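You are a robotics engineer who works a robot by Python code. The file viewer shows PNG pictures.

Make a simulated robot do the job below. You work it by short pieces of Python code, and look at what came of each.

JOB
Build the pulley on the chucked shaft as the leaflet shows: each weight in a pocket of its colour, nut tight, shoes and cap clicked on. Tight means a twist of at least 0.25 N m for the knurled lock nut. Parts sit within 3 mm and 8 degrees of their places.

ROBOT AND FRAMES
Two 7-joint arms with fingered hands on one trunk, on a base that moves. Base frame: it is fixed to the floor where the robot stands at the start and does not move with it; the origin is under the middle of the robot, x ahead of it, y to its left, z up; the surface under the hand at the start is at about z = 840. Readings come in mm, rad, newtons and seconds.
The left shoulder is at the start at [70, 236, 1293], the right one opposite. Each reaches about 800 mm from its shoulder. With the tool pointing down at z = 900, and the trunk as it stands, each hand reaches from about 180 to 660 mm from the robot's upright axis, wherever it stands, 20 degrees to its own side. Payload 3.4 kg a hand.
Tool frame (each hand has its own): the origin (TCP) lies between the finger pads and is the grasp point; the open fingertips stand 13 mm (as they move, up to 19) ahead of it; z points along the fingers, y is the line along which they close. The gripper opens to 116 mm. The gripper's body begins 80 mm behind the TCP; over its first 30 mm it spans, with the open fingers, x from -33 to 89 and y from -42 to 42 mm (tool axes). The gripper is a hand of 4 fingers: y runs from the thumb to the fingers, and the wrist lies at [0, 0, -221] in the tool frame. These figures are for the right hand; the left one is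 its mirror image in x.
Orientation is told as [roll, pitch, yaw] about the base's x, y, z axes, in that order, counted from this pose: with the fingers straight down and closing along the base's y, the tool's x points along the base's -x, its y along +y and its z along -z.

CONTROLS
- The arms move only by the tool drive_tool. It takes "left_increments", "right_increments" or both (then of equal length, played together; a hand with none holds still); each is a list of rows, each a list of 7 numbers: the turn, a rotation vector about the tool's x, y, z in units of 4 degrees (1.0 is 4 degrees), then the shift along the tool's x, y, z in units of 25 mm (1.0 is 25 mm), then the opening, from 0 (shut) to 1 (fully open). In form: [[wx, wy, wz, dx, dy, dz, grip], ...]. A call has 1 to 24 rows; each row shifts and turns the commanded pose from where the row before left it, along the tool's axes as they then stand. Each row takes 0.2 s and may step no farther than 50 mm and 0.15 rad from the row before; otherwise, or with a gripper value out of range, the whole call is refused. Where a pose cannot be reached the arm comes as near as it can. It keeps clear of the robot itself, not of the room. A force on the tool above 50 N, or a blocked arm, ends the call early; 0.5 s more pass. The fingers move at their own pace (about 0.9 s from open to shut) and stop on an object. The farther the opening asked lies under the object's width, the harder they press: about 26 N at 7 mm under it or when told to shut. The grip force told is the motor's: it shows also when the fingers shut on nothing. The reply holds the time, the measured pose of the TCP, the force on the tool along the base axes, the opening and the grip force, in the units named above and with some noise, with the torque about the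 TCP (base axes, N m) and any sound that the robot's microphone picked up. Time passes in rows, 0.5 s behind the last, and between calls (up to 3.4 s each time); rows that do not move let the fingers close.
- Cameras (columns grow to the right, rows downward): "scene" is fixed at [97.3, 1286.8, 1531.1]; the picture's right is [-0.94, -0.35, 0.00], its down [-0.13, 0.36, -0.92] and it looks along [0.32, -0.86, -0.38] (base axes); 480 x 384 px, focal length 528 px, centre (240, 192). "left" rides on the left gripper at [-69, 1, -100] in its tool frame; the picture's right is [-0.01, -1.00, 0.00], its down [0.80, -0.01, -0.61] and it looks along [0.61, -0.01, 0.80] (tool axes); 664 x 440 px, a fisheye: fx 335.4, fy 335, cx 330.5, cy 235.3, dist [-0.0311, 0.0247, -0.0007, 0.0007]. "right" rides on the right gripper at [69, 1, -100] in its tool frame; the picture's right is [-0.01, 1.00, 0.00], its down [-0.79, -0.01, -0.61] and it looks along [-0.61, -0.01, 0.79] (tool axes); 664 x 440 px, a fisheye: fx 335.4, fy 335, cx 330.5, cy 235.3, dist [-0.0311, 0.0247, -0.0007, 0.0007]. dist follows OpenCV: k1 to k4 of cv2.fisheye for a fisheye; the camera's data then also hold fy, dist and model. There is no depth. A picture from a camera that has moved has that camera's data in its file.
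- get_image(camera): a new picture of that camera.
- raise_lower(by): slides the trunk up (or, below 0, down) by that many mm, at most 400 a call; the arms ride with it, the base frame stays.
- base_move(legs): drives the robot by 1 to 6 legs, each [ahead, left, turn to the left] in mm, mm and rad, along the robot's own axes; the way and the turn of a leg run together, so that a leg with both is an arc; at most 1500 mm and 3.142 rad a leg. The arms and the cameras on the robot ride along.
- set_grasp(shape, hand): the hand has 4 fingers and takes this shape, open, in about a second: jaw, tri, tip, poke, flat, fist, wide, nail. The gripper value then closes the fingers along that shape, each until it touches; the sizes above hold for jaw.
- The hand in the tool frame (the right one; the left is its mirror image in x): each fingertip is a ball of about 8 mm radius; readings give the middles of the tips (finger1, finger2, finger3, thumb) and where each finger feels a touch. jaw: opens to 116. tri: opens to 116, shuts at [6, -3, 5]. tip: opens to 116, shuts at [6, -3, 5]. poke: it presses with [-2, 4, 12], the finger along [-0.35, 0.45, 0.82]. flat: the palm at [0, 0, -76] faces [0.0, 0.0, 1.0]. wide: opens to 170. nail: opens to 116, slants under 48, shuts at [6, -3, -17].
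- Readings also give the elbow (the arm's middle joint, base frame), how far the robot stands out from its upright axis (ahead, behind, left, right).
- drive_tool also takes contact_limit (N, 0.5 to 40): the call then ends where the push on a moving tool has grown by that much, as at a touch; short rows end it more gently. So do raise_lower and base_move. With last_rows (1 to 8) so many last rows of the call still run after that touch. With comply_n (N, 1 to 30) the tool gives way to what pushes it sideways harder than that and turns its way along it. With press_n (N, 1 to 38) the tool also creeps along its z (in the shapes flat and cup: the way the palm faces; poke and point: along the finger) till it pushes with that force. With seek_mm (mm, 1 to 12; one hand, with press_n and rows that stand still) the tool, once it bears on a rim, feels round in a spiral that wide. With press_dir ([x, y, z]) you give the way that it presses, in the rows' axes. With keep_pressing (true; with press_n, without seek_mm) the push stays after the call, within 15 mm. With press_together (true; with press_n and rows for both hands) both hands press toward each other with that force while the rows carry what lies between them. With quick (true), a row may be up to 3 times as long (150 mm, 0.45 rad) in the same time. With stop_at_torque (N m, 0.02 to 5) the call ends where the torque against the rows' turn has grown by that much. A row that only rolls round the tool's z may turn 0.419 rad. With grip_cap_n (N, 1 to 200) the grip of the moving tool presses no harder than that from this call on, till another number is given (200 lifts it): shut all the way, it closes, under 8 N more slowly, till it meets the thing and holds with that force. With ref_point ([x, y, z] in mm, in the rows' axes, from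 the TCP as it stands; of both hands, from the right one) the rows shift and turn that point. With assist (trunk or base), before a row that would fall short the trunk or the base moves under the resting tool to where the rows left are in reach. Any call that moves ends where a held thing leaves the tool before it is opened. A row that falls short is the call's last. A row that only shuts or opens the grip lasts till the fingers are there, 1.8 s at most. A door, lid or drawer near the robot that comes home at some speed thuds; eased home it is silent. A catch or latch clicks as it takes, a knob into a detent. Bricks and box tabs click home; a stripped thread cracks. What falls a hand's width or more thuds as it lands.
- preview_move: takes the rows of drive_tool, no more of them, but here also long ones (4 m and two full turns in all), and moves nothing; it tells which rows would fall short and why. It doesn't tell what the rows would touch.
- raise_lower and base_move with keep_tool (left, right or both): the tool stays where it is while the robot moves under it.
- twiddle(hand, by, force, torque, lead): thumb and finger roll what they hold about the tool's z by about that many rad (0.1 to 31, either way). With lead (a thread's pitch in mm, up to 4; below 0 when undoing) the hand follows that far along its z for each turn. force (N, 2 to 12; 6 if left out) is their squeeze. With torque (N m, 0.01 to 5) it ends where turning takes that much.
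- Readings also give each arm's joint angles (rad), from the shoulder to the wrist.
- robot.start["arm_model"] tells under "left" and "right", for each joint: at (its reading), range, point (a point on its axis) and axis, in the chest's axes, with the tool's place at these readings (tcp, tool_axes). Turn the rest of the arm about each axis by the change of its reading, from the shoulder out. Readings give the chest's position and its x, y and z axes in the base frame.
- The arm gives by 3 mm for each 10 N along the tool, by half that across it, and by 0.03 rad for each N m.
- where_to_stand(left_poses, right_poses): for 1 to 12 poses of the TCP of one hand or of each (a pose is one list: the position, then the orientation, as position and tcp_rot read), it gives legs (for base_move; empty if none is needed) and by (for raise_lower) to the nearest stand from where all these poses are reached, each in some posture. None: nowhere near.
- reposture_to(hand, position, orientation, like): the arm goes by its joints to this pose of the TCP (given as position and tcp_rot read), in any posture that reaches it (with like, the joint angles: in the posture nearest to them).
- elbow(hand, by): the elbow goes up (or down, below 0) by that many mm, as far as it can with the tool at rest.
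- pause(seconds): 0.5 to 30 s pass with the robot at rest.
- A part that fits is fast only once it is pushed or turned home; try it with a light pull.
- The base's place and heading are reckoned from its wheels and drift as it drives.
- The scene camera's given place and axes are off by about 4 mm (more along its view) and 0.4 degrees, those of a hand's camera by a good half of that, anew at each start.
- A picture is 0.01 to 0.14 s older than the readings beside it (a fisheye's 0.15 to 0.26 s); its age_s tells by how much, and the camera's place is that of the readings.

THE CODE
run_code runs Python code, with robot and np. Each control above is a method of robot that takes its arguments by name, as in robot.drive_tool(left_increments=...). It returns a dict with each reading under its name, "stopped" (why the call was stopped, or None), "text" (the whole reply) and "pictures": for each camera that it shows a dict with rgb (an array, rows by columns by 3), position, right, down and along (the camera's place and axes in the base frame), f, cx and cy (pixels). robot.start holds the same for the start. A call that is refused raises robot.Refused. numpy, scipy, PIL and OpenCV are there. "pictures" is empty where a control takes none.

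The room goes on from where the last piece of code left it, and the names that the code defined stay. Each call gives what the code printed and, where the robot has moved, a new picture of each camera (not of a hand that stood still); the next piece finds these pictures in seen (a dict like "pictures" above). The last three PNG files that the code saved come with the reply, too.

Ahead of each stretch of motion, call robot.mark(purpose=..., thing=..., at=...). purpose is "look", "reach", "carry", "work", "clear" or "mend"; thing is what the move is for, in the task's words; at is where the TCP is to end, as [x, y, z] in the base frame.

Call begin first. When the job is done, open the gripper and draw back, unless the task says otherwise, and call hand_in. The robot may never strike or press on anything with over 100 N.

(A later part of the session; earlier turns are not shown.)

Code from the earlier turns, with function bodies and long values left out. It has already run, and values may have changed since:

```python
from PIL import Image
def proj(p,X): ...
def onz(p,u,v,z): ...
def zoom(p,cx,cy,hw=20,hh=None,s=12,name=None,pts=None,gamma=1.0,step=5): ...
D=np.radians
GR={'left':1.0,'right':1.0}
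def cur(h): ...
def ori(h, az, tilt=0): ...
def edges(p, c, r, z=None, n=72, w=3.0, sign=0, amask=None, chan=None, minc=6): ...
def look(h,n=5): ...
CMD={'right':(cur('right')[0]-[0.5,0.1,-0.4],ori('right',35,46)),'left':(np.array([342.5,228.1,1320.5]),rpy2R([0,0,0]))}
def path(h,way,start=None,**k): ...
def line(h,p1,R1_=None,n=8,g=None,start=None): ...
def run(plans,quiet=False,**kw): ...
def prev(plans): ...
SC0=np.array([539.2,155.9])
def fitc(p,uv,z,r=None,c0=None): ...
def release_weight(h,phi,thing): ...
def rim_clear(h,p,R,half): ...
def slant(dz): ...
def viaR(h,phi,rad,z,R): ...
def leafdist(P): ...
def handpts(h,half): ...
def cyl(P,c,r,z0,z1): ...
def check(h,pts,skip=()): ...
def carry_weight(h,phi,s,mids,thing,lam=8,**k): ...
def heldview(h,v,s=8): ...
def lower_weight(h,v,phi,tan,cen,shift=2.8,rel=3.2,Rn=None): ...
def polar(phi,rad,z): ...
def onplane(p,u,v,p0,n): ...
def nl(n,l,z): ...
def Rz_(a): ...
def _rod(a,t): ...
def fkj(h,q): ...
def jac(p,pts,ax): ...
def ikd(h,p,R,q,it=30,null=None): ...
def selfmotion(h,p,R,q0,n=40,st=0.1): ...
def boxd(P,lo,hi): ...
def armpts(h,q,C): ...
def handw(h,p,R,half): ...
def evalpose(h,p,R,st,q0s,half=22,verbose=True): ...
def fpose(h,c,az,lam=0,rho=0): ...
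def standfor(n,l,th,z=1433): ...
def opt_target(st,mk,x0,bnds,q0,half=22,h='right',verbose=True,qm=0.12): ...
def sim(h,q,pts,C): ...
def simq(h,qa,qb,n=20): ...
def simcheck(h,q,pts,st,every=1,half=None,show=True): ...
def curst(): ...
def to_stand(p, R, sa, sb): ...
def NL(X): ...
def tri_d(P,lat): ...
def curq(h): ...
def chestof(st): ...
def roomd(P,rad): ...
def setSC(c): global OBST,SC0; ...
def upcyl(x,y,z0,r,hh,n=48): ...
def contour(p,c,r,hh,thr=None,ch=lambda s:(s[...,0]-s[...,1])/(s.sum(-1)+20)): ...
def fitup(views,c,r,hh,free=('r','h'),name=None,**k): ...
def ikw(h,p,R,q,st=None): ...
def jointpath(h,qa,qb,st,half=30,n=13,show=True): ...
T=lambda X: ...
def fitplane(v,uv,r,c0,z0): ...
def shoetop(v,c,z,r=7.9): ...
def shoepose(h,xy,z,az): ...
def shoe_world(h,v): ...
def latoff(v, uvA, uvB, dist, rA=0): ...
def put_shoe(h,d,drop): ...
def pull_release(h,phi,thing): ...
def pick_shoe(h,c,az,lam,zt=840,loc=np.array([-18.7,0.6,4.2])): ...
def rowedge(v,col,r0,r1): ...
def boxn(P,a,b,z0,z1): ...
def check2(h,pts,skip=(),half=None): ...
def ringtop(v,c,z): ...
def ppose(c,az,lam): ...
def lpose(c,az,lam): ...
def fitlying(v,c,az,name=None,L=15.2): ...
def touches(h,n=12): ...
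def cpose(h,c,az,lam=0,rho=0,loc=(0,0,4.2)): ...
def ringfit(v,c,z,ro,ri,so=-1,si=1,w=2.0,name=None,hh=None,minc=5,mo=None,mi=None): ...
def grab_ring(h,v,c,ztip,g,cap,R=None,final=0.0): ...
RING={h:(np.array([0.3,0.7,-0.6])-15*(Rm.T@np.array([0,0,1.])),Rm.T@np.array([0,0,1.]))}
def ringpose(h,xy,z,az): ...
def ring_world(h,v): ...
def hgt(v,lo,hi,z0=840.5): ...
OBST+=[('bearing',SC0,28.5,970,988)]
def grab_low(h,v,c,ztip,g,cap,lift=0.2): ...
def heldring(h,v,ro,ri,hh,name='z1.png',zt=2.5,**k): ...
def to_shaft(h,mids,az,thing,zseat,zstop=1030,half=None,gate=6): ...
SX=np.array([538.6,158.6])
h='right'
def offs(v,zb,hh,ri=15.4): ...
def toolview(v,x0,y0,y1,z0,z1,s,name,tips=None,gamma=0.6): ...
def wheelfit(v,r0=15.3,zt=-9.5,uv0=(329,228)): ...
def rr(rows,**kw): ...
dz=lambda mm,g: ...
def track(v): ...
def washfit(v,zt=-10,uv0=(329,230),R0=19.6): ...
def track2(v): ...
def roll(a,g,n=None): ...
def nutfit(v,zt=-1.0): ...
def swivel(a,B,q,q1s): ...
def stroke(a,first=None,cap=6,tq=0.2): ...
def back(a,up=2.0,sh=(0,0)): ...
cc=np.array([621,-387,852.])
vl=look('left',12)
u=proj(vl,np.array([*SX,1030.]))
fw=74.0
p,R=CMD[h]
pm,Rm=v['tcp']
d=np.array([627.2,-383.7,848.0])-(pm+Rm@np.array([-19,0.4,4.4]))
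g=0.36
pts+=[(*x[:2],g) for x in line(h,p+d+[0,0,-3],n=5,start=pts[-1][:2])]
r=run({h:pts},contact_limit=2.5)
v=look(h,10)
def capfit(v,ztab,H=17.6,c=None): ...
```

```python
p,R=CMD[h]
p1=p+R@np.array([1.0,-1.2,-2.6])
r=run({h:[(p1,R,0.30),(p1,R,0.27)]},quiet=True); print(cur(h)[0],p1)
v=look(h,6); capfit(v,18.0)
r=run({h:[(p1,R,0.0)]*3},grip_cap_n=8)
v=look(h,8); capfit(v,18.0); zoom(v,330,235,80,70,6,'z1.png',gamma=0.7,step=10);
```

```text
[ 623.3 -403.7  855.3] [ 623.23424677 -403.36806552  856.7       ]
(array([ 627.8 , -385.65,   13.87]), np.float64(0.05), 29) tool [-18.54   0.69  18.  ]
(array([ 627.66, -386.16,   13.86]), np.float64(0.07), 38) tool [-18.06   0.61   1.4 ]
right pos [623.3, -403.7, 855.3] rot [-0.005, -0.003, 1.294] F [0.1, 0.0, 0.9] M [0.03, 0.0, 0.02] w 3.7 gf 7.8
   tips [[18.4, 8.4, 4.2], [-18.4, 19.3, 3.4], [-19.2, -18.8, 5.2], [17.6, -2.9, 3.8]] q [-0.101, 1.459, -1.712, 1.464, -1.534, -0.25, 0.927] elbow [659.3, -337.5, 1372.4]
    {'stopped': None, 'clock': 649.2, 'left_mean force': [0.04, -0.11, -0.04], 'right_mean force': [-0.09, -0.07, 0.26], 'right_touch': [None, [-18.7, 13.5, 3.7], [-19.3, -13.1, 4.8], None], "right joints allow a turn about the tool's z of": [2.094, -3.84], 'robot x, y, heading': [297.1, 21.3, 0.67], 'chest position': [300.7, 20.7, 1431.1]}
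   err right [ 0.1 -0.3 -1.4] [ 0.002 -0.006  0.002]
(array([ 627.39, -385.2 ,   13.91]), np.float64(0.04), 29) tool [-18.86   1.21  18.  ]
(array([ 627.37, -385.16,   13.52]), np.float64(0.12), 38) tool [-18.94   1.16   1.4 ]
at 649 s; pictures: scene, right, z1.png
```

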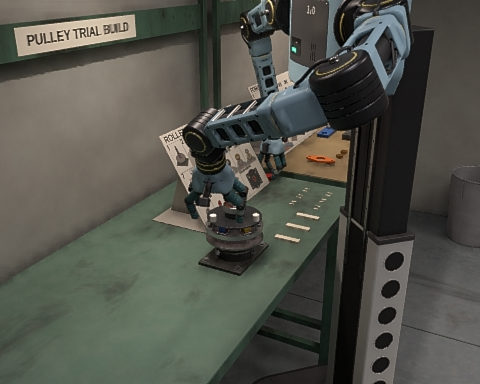

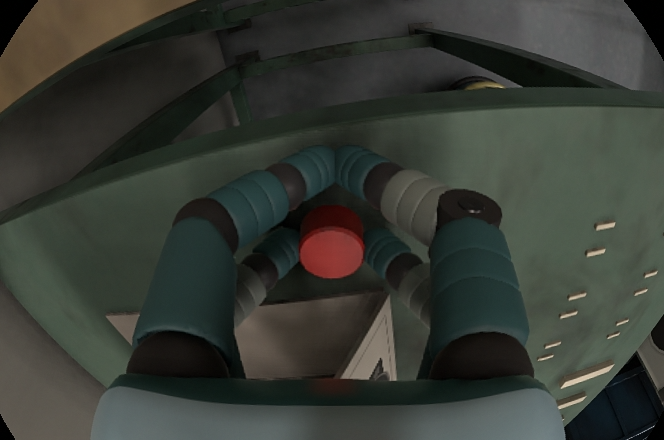

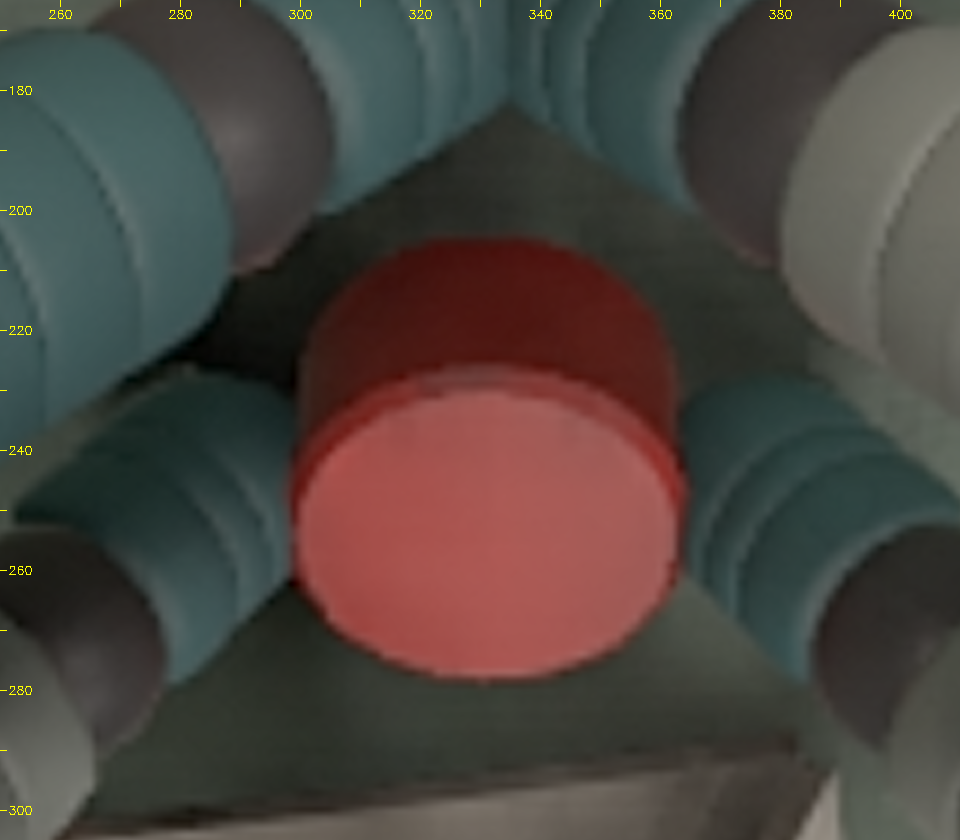

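```python
RING[h]=(np.array([-18.85,1.2,17.8]),np.array([0,0,-1.]))
p,R=CMD[h]
tgt=np.array([538.5,158.2,1067.])-R@RING[h][0]; print(tgt)
way=[(p+[-2,-1,28],R,0),(np.array([582,-396,902.]),R,0),(np.array([552,-320,915.]),R,0),(np.array([548,-150,935.]),R,0),(np.array([570,-20,985.]),R,0),(np.array([588,62,1046.]),R,0),(np.array([570,105,1092.]),R,0),(tgt+[6,-6,8],R,0),(tgt,R,0)]
pts=path(h,way,step=32,blend=14); check2(h,pts,half=20); qs=simcheck(h,curq(h),pts,curst(),half=20)
for p_,R_,_ in pts:
    b=p_+R_@RING[h][0]; rr_=np.hypot(*(b[:2]-SC0)); assert b[2]>1065 or rr_>45+(50 if b[2]<985 else 0),(b,rr_)
r0=prev({h:pts[:24]}); assert 'every row' in r0['text'] and len(pts)<=26
robot.mark(purpose='carry',thing='red cap',at=list(tgt+[0,0,-25]))
r=run({h:pts})
v=look(h,10); vl=look('left',10); print(ring_world(h,v)); capfit(v,17.8)
uv2=edges(v,(*SC0,957),67.7,w=4,minc=4); print('plate',fitc(v,uv2,957,None,np.array(SC0)))
zoom(v,330,215,85,85,5,'z1.png',gamma=0.6,step=10); u=proj(vl,np.array([*SX,1062.])); zoom(vl,u[0],u[1],45,35,11,'z2.png',gamma=0.6,step=10);
```

```text
[ 534.46617027  139.74760943 1084.8       ]
near 24 {'shaft': (15.6, 23), 'table': (20.5, 0)}
24 {'Hleaf': (30, 0), 'Hshaft': (16, 23), 'lim': (7, 16), 'err': (-1, 2)} q end [ 0.58  0.5  -1.25  2.29  0.76 -1.91 -0.7 ] el [ 683. -114. 1226.]
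every row is in reach
right fingertips at the last pose, as now bent (base frame): [[519.0, 122.0, 1082.0], [519.0, 162.0, 1082.0], [555.0, 152.0, 1081.0], [530.0, 120.0, 1082.0]]
right pos [533.5, 138.8, 1087.2] rot [-0.005, -0.003, 1.294] F [0.6, -0.7, 0.4] M [-0.01, -0.04, 0.01] w 3.6 gf 8.1
   tips [[18.4, 8.4, 4.2], [-18.4, 19.3, 3.4], [-19.2, -18.8, 5.2], [17.6, -2.9, 3.8]] q [0.759, 0.543, -1.393, 2.314, 0.862, -1.813, -0.578] elbow [711.2, -102.9, 1252.1]
    {'stopped': None, 'clock': 655.5, 'right_touch': [None, [-17.3, 13.5, 4.6], [-18.9, -13.5, 4.8], None], "right joints allow a turn about the tool's z of": [3.84, -2.618], 'robot x, y, heading': [297.1, 21.3, 0.67], 'chest position': [300.3, 23.5, 1431.1]}
   err right [-1.  -0.9  2.4] [ 0.002 -0.006  0.002]
(array([ 537.5971177 ,  157.28739819, 1069.45085257]), array([-0.00562947, -0.0015194 ,  0.999983  ]))
(array([537.78, 156.26,  12.92]), np.float64(0.11), 29) tool [-17.91   0.74  17.8 ]
(array([537.86, 157.08,  13.5 ]), np.float64(0.14), 38) tool [-18.77   0.81   1.2 ]
plate (array([538.15, 158.07,  68.42]), np.float64(0.63), 52)
at 655 s; pictures: scene, right, z1.png, z2.png
```

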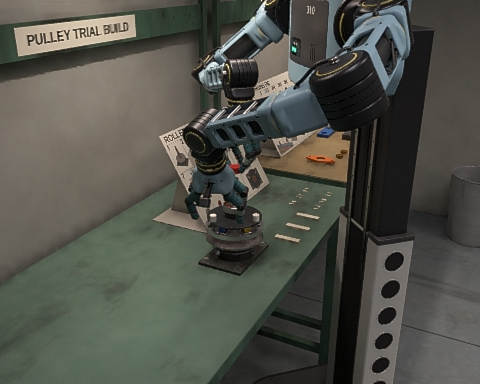

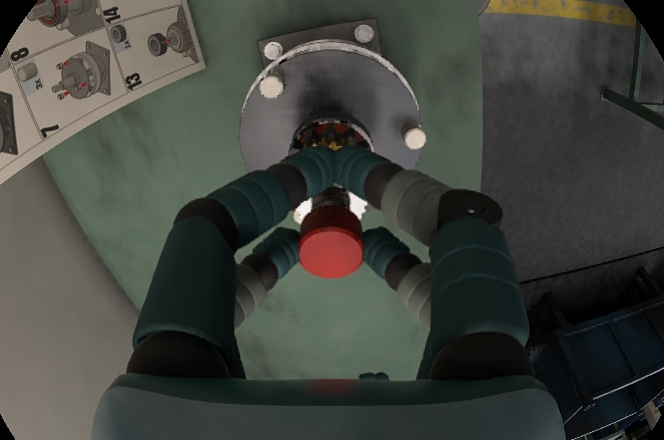

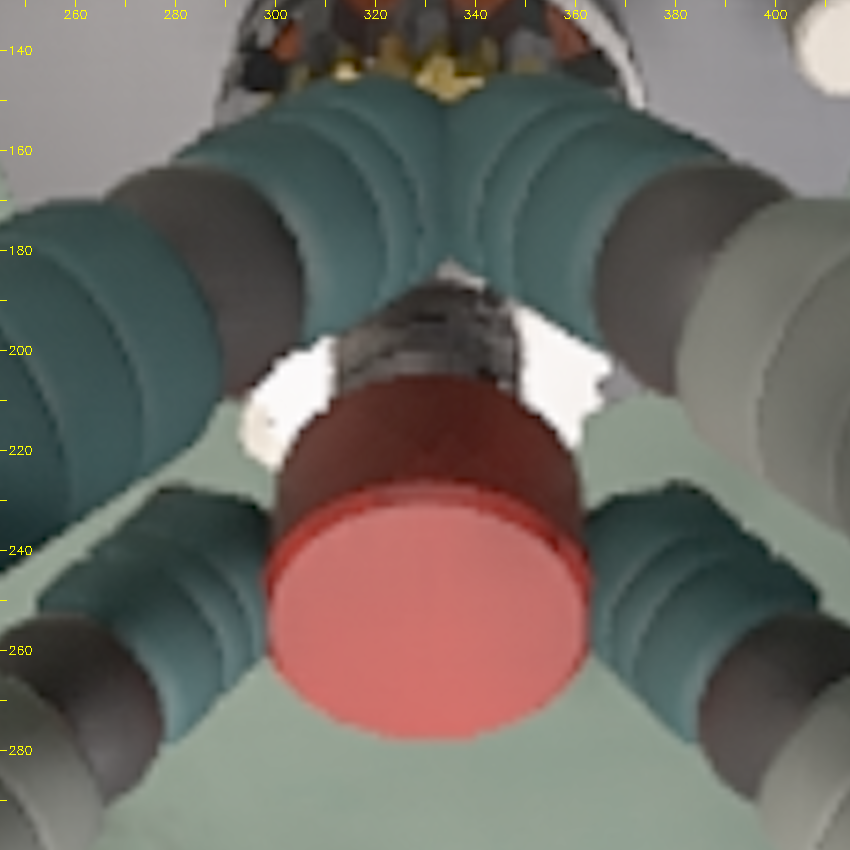

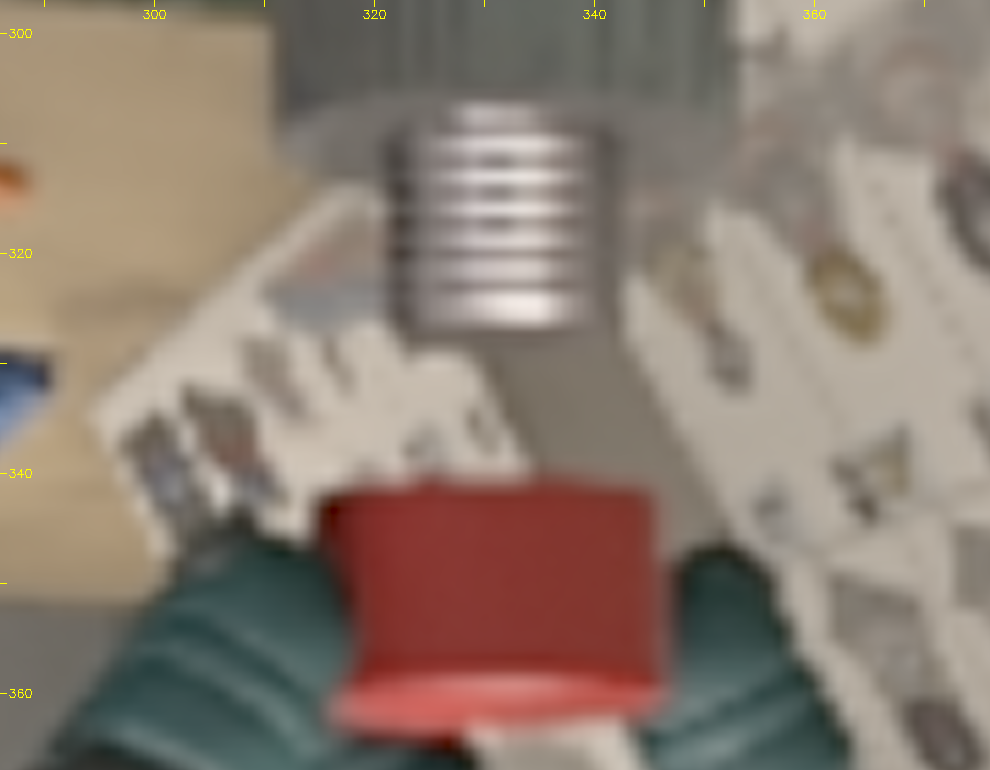

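```python
v=look(h,16); zoom(v,332,165,55,60,8,'z1.png',gamma=0.7,step=10)
fwv=-v['tcp'][1][:2,0]
for z in (1039.5,1041): print('stud base',z,(onz(v,331,186.3,z)[:2]+10.0*fwv).round(2))
fw=74.1
for z in (986.5,988):
    uv=edges(v,(538.3,158.7,z),28,w=2.5,sign=-1,minc=4,amask=lambda a:np.cos(D(a-fw))<-0.2); print('bearing',z,fitc(v,uv,z,None,np.array(SC0)))
for z in (955.5,957):
    uv2=edges(v,(*SC0,z),67.7,w=3,minc=4,amask=lambda a:np.cos(D(a-fw))<0.3); print('plate',z,fitc(v,uv2,z,None,np.array(SC0)))
```

```text
stud base 1039.5 [538.79 161.2 ]
stud base 1041 [538.55 160.4 ]
bearing 986.5 (array([538.81, 159.9 ,  29.12]), np.float64(0.14), 26)
bearing 988 (array([538.68, 159.28,  28.97]), np.float64(0.17), 26)
plate 955.5 (array([538.46, 158.39,  68.72]), np.float64(0.25), 35)
plate 957 (array([538.34, 157.97,  68.36]), np.float64(0.22), 37)
at 655 s; pictures: z1.png
```

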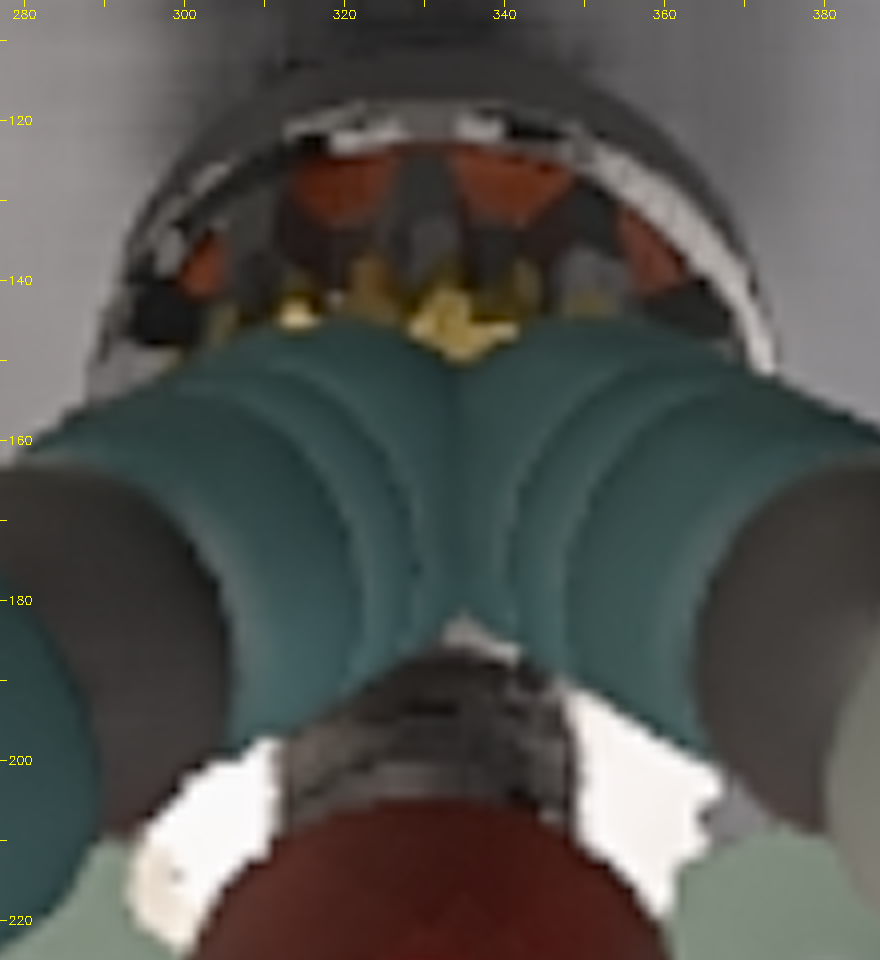

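```python
p,R=CMD[h]
pts=[(p+[0.8,2.4,-4],R,0),(p+[0.8,2.4,-8],R,0)]; pts+=line(h,p+[0.8,2.2,-31],n=12,start=pts[-1][:2])
r=run({h:pts},contact_limit=3)
v=look(h,10); vl=look('left',10); print(ring_world(h,v))
zoom(v,330,215,85,85,5,'z1.png',gamma=0.6,step=10); u=proj(vl,np.array([*SX,1055.])); zoom(vl,u[0],u[1],45,35,11,'z2.png',gamma=0.6,step=10);
```

```text
right pos [533.5, 141.1, 1063.5] rot [-0.005, -0.003, 1.294] F [-0.5, -0.5, 0.6] M [0.0, 0.03, 0.0] w 3.5 gf 8.0
   tips [[18.4, 8.4, 4.2], [-18.4, 19.3, 3.4], [-19.2, -18.8, 5.2], [17.6, -2.9, 3.8]] q [0.735, 0.546, -1.435, 2.262, 0.806, -1.752, -0.604] elbow [706.5, -111.3, 1249.7]
    {'stopped': "stopped in row 13 (right hand): the force on the tool changed by as much as was asked; the commanded pose now lies on the row's line, as far along as the tool got", 'clock': 658.6, 'right_touch': [None, [-17.8, 14.4, 4.0], [-18.7, -13.3, 5.3], None], "right joints allow a turn about the tool's z of": [4.014, -2.618], 'robot x, y, heading': [297.1, 21.3, 0.67], 'chest position': [300.3, 23.7, 1431.0]}
   err right [-1.8 -0.9  0. ] [ 0.002 -0.006  0.002]
(array([ 537.5971177 ,  159.58739819, 1045.75085257]), array([-0.00562947, -0.0015194 ,  0.999983  ]))
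at 659 s; pictures: scene, right, z1.png, z2.png
```

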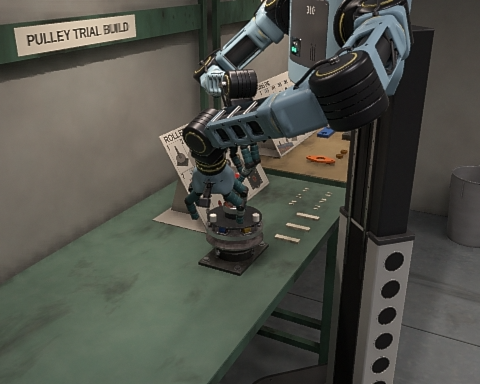

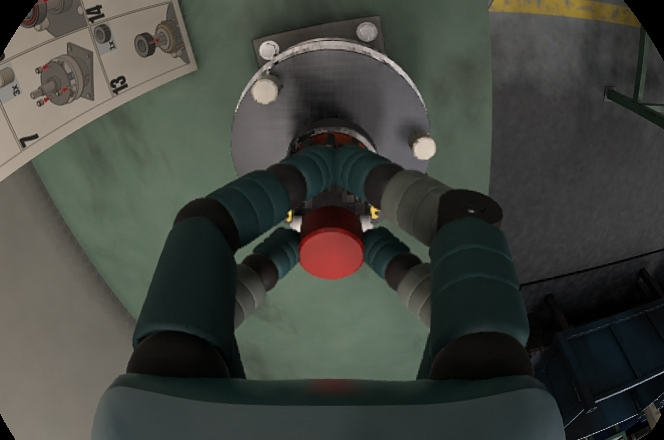

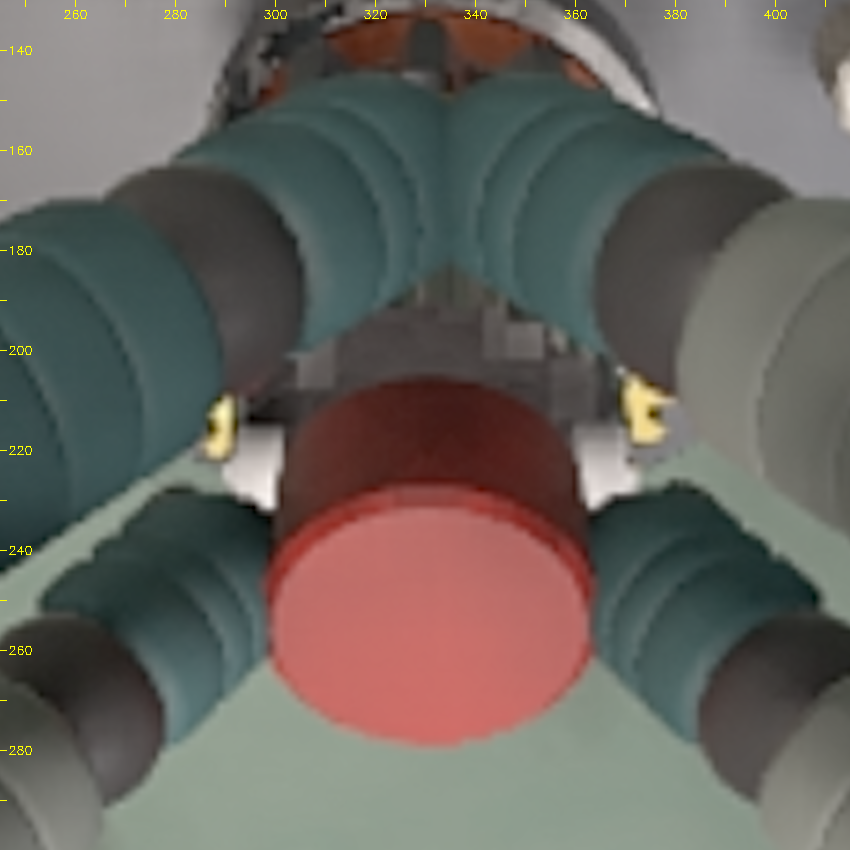

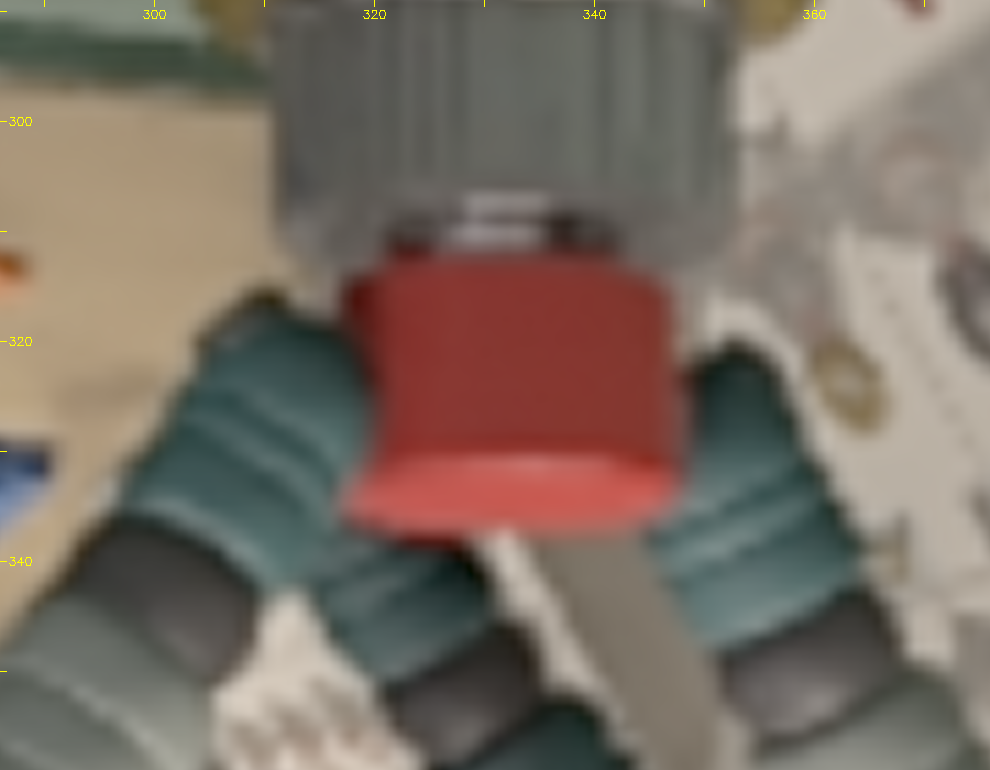

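```python
p,R=CMD[h]
robot.mark(purpose='work',thing='red cap',at=list(p+[0,0,-3]))
r=run({h:[(p,R,0.0)]*2},quiet=True,grip_cap_n=14)
for k in range(5):
    p,R=CMD[h]
    r=run({h:line(h,p+[0,0,-2.0],n=2)},quiet=True,contact_limit=18)
    print(r['clock'],r['stopped'],r[h+'_position'],r[h+'_wrist_force'],r[h+'_touch'],r.get('heard'))
    if r.get('heard') or r['stopped'] or r[h+'_wrist_force'][2]>16: break
v=look(h,10); vl=look('left',10); print(ring_world(h,v))
zoom(v,330,215,85,85,5,'z1.png',gamma=0.6,step=10); u=proj(vl,np.array([*SX,1055.])); zoom(vl,u[0],u[1],45,35,11,'z2.png',gamma=0.6,step=10);
```

```text
659.9 None [533.2, 140.5, 1062.4] [0.2, 0.7, 3.8] [None, [-18.0, 14.3, 4.0], [-19.7, -12.8, 5.2], None] None
660.5 None [532.9, 140.6, 1061.3] [0.6, -0.6, 8.0] [None, [-18.4, 13.6, 4.4], [-18.9, -13.0, 4.9], None] None
661.2 None [533.1, 140.5, 1059.8] [0.0, -1.2, 9.5] [None, [-18.3, 14.5, 3.2], [-18.9, -13.5, 4.1], None] snap
(array([ 537.22670336,  159.16135761, 1042.24077019]), array([-0.00835095, -0.01114664,  0.999903  ]))
at 661 s; pictures: scene, z1.png, z2.png
```

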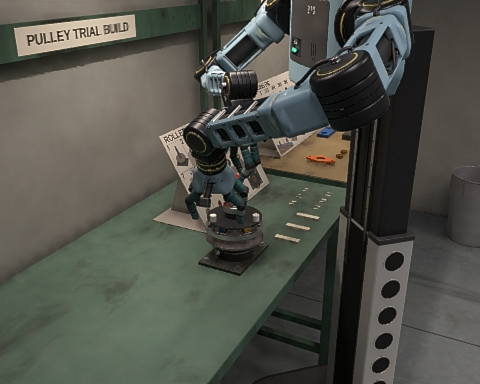

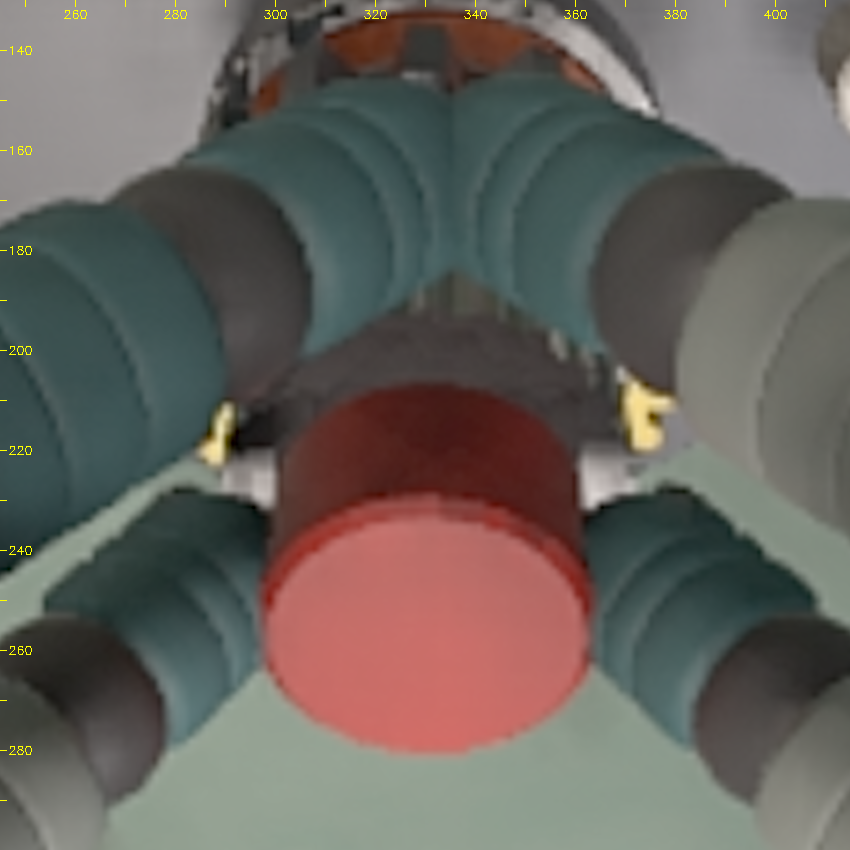

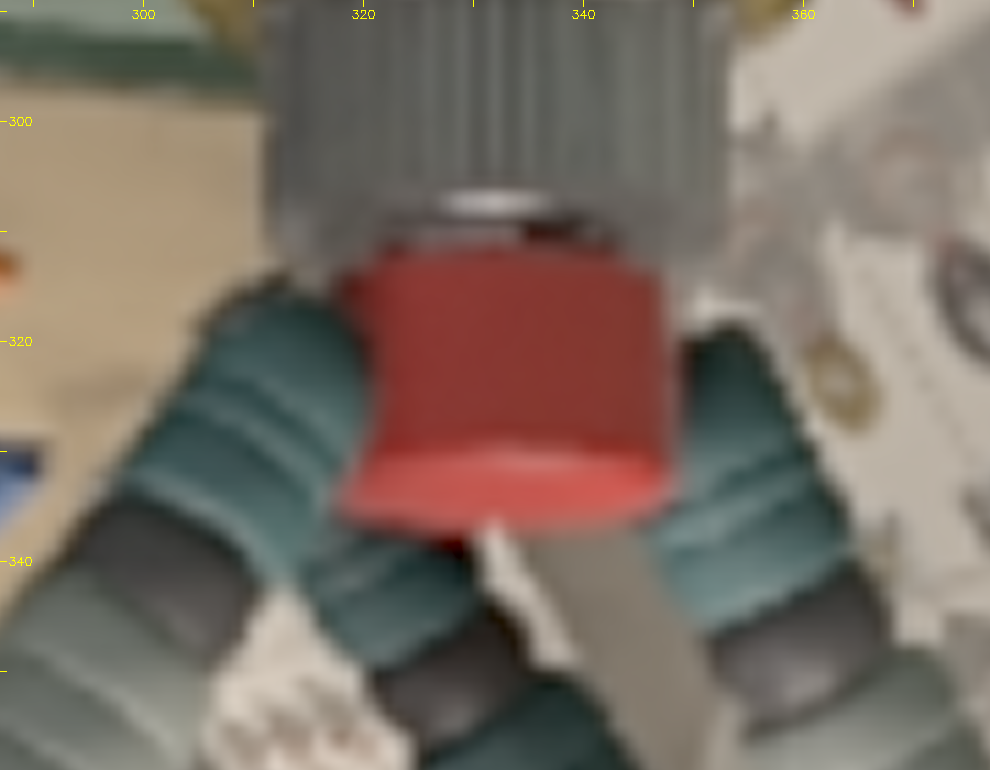

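```python
p,R=CMD[h]
r=run({h:[(p+[0,0,3],R,0.0),(p+[0,0,5.6],R,0.0),(p+[0,0,5.6],R,0.0),(p+[0,0,5.6],R,0.0)]},quiet=True); print(r[h+'_position'],r[h+'_wrist_force'],r[h+'_mean force'],r.get('heard'))
if r[h+'_mean force'][2]>-2:
    r=run({h:[(p+[0,0,6.9],R,0.0)]*3},quiet=True); print(r[h+'_position'],r[h+'_wrist_force'],r[h+'_mean force'],r.get('heard'))
vl=look('left',10); u=proj(vl,np.array([*SX,1055.])); zoom(vl,u[0],u[1],45,35,11,'z2.png',gamma=0.6,step=10);
```

```text
[533.3, 141.8, 1062.7] [-0.2, 0.2, -0.2] [-0.56, 0.32, -0.66] None
[533.3, 141.7, 1063.2] [-0.4, 1.4, -4.1] [-0.04, 0.69, -3.63] None
at 663 s; pictures: scene, z2.png
```

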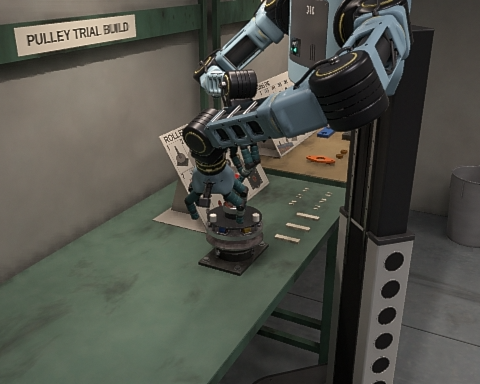

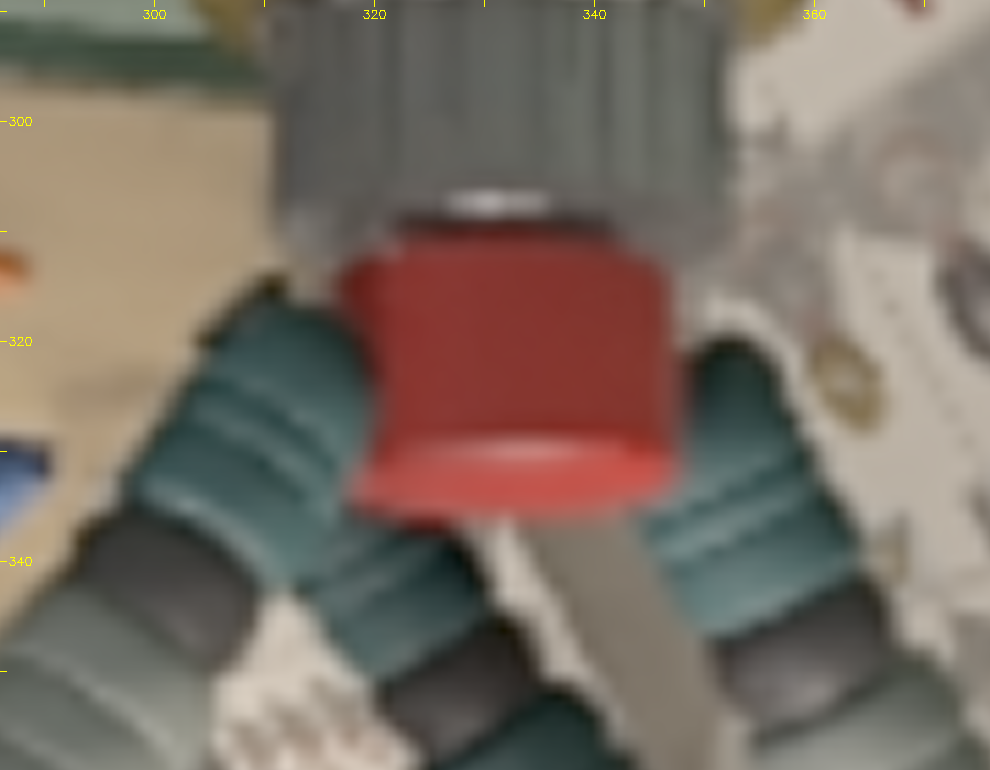

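```python
p,R=CMD[h]; p1=p+[0,0,-1.4]
robot.mark(purpose='clear',thing='red cap',at=[575,-10,995])
way=[(p1+[-10,-38,6],R,0.6),(np.array([560,55,1040.]),R,0.75),(np.array([575,-10,995.]),R,0.8)]
g0=GR[h]; GR[h]=0.5; pts=path(h,way,step=26,blend=14,start=(p1,R)); GR[h]=g0
OBST.append(('cap',np.array(SC0),14,1044,1063))
check2(h,pts); qs=simcheck(h,curq(h),pts,curst())
for x,q in zip(pts,qs): print(x[0].round(),q.round(2))
pre=[(p1,R,0.0),(p1,R,0.5)]
r0=prev({h:pre+pts}); ok='every row' in r0['text']
```

```text
near 9 {'shaft': (20.8, 0), 'nut': (19.3, 0), 'cap': (16.7, 0)}
9 {'Hshaft': (21, 0), 'lim': (6, 6), 'err': (-1, 0)} q end [ 0.54  1.17 -1.58  2.44  0.56 -1.31 -0.78] el [ 704. -267. 1317.]
[ 532.  129. 1065.] [ 0.73  0.58 -1.43  2.29  0.81 -1.75 -0.6 ]
[ 528.  106. 1067.] [ 0.7   0.65 -1.45  2.38  0.79 -1.75 -0.58]
[ 537.   87. 1059.] [ 0.68  0.74 -1.46  2.42  0.76 -1.7  -0.61]
[ 550.   69. 1048.] [ 0.67  0.84 -1.48  2.44  0.74 -1.63 -0.66]
[ 561.   50. 1036.] [ 0.64  0.94 -1.49  2.45  0.71 -1.55 -0.7 ]
[ 566.   30. 1023.] [ 0.61  1.02 -1.52  2.46  0.66 -1.48 -0.73]
[ 570.   10. 1009.] [ 0.58  1.1  -1.55  2.45  0.6  -1.4  -0.75]
[574.  -4. 999.] [ 0.55  1.15 -1.57  2.45  0.57 -1.34 -0.77]
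[575. -10. 995.] [ 0.54  1.17 -1.58  2.44  0.56 -1.31 -0.78]
every row is in reach
right fingertips at the last pose, as now bent (base frame): [[562.0, -27.0, 989.0], [561.0, 12.0, 989.0], [596.0, 2.0, 988.0], [572.0, -29.0, 989.0]]
at 663 s; pictures: scene
```

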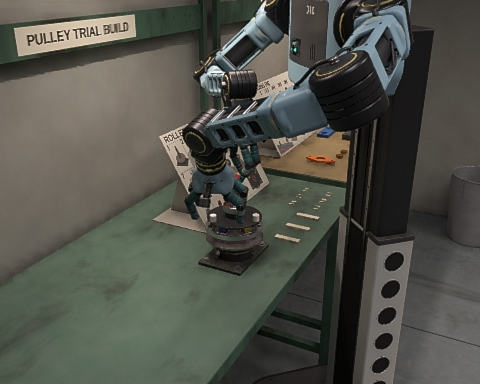

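```python
assert ok
r=run({h:pre},quiet=True); print(r['stopped'],r.get(h+'_touch'),r.get('heard'))
r=run({h:pts}); print(r.get('heard'))
v=look(h,12); vl=look('left',16); s=look('scene',16)
u=proj(vl,np.array([*SX,975.])); im=zoom(vl,u[0],u[1],95,115,4,gamma=0.7,step=1000); Image.fromarray(im[::-1,::-1]).save('z1.png')
u=proj(v,np.array([*SX,975.])); print(u); im=zoom(v,u[0],min(u[1],340),110,100,4,gamma=0.7,step=1000); Image.fromarray(im[::-1,::-1]).save('z2.png')
zoom(s,255,205,110,85,4,'z3.png',gamma=0.8,step=1000);
```

```text
None None None
right pos [575.2, -11.3, 993.6] rot [-0.006, -0.007, 1.294] F [0.1, 0.0, 0.8] M [0.0, -0.03, 0.06] w 93.1 gf 0.0
   tips [[19.4, 54.1, 5.0], [-19.1, 53.8, 5.2], [-18.8, -54.0, 4.6], [18.6, -53.8, 4.8]] q [0.538, 1.175, -1.59, 2.45, 0.529, -1.311, -0.764] elbow [700.8, -270.5, 1317.2]
    {'stopped': None, 'clock': 666.2, "right joints allow a turn about the tool's z of": [5.236, -2.618], 'robot x, y, heading': [297.1, 21.3, 0.67], 'chest position': [300.9, 22.0, 1431.5]}
   err right [ 0.2 -1.3 -1.4] [ 0.005 -0.008  0.002]
None
[437.08909907 369.65162313]
at 666 s; pictures: scene, right, z1.png, z2.png, z3.png
```

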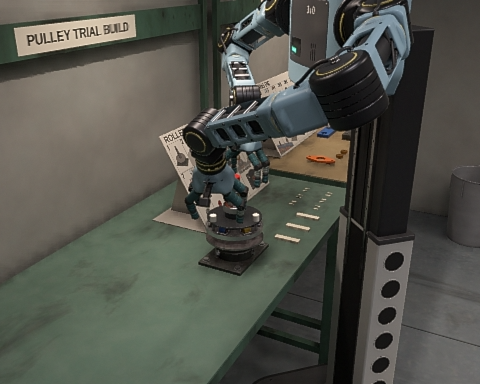

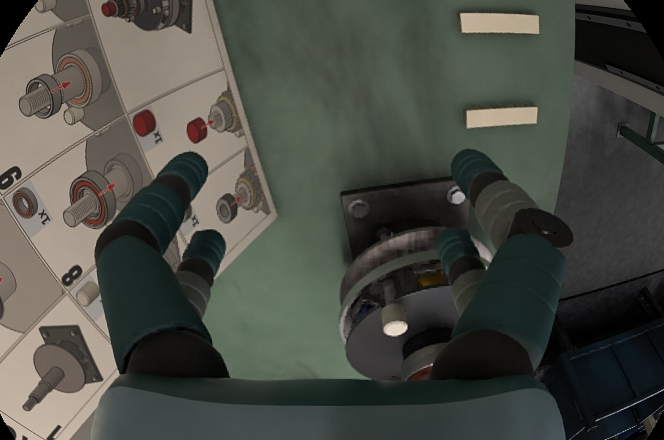

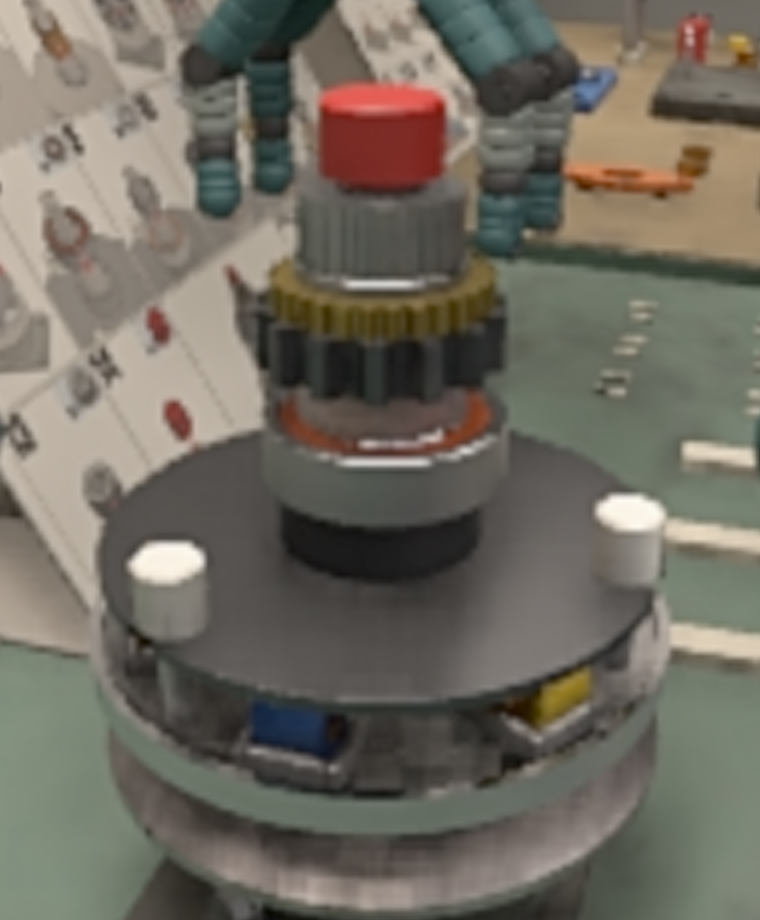

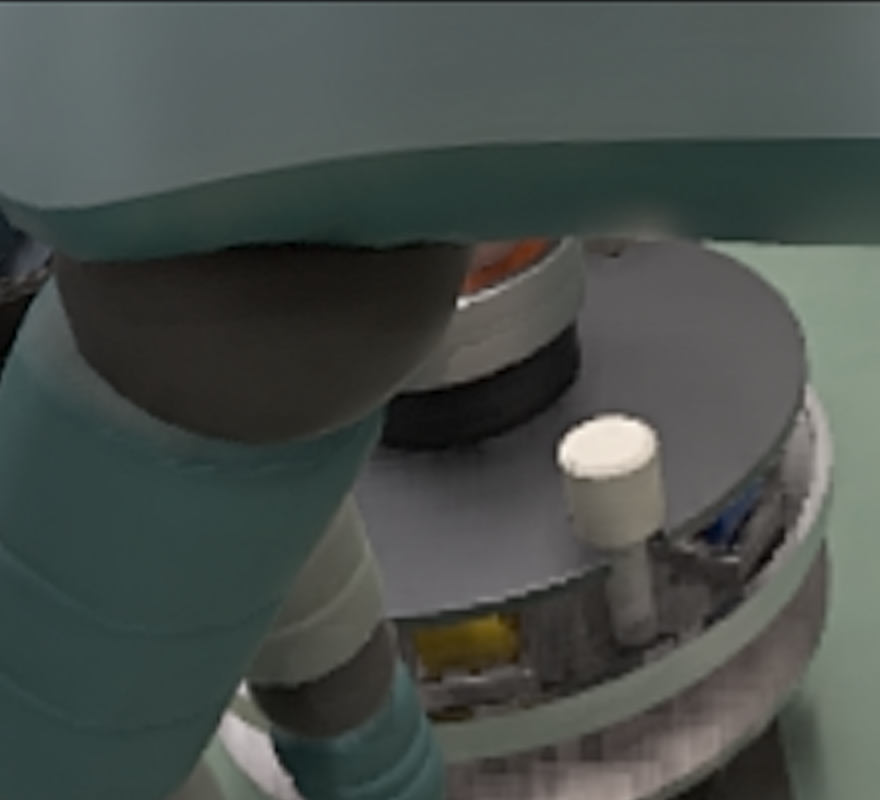

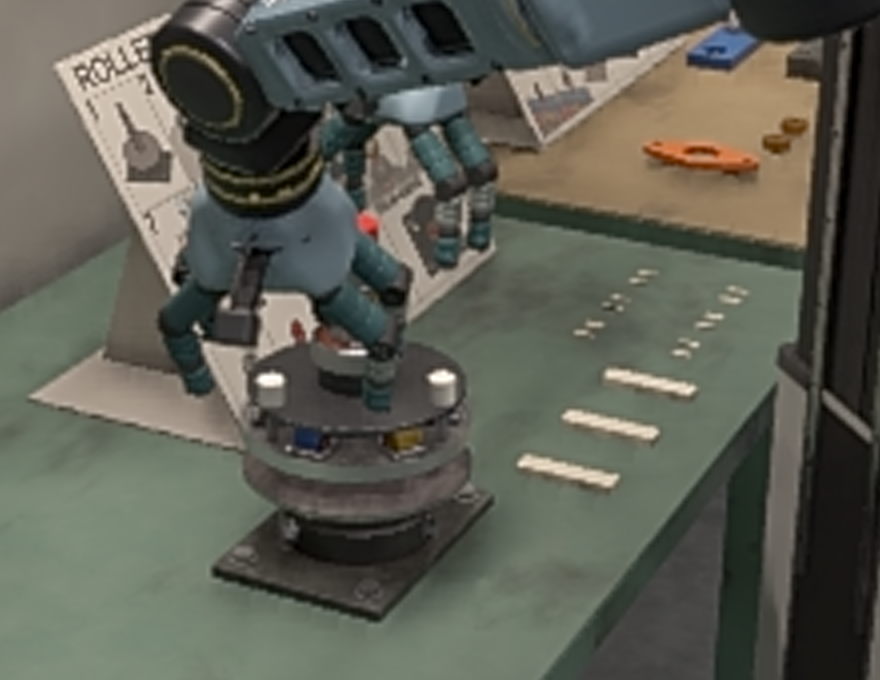

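Request:
hand_in()

```text
Handed in.
```

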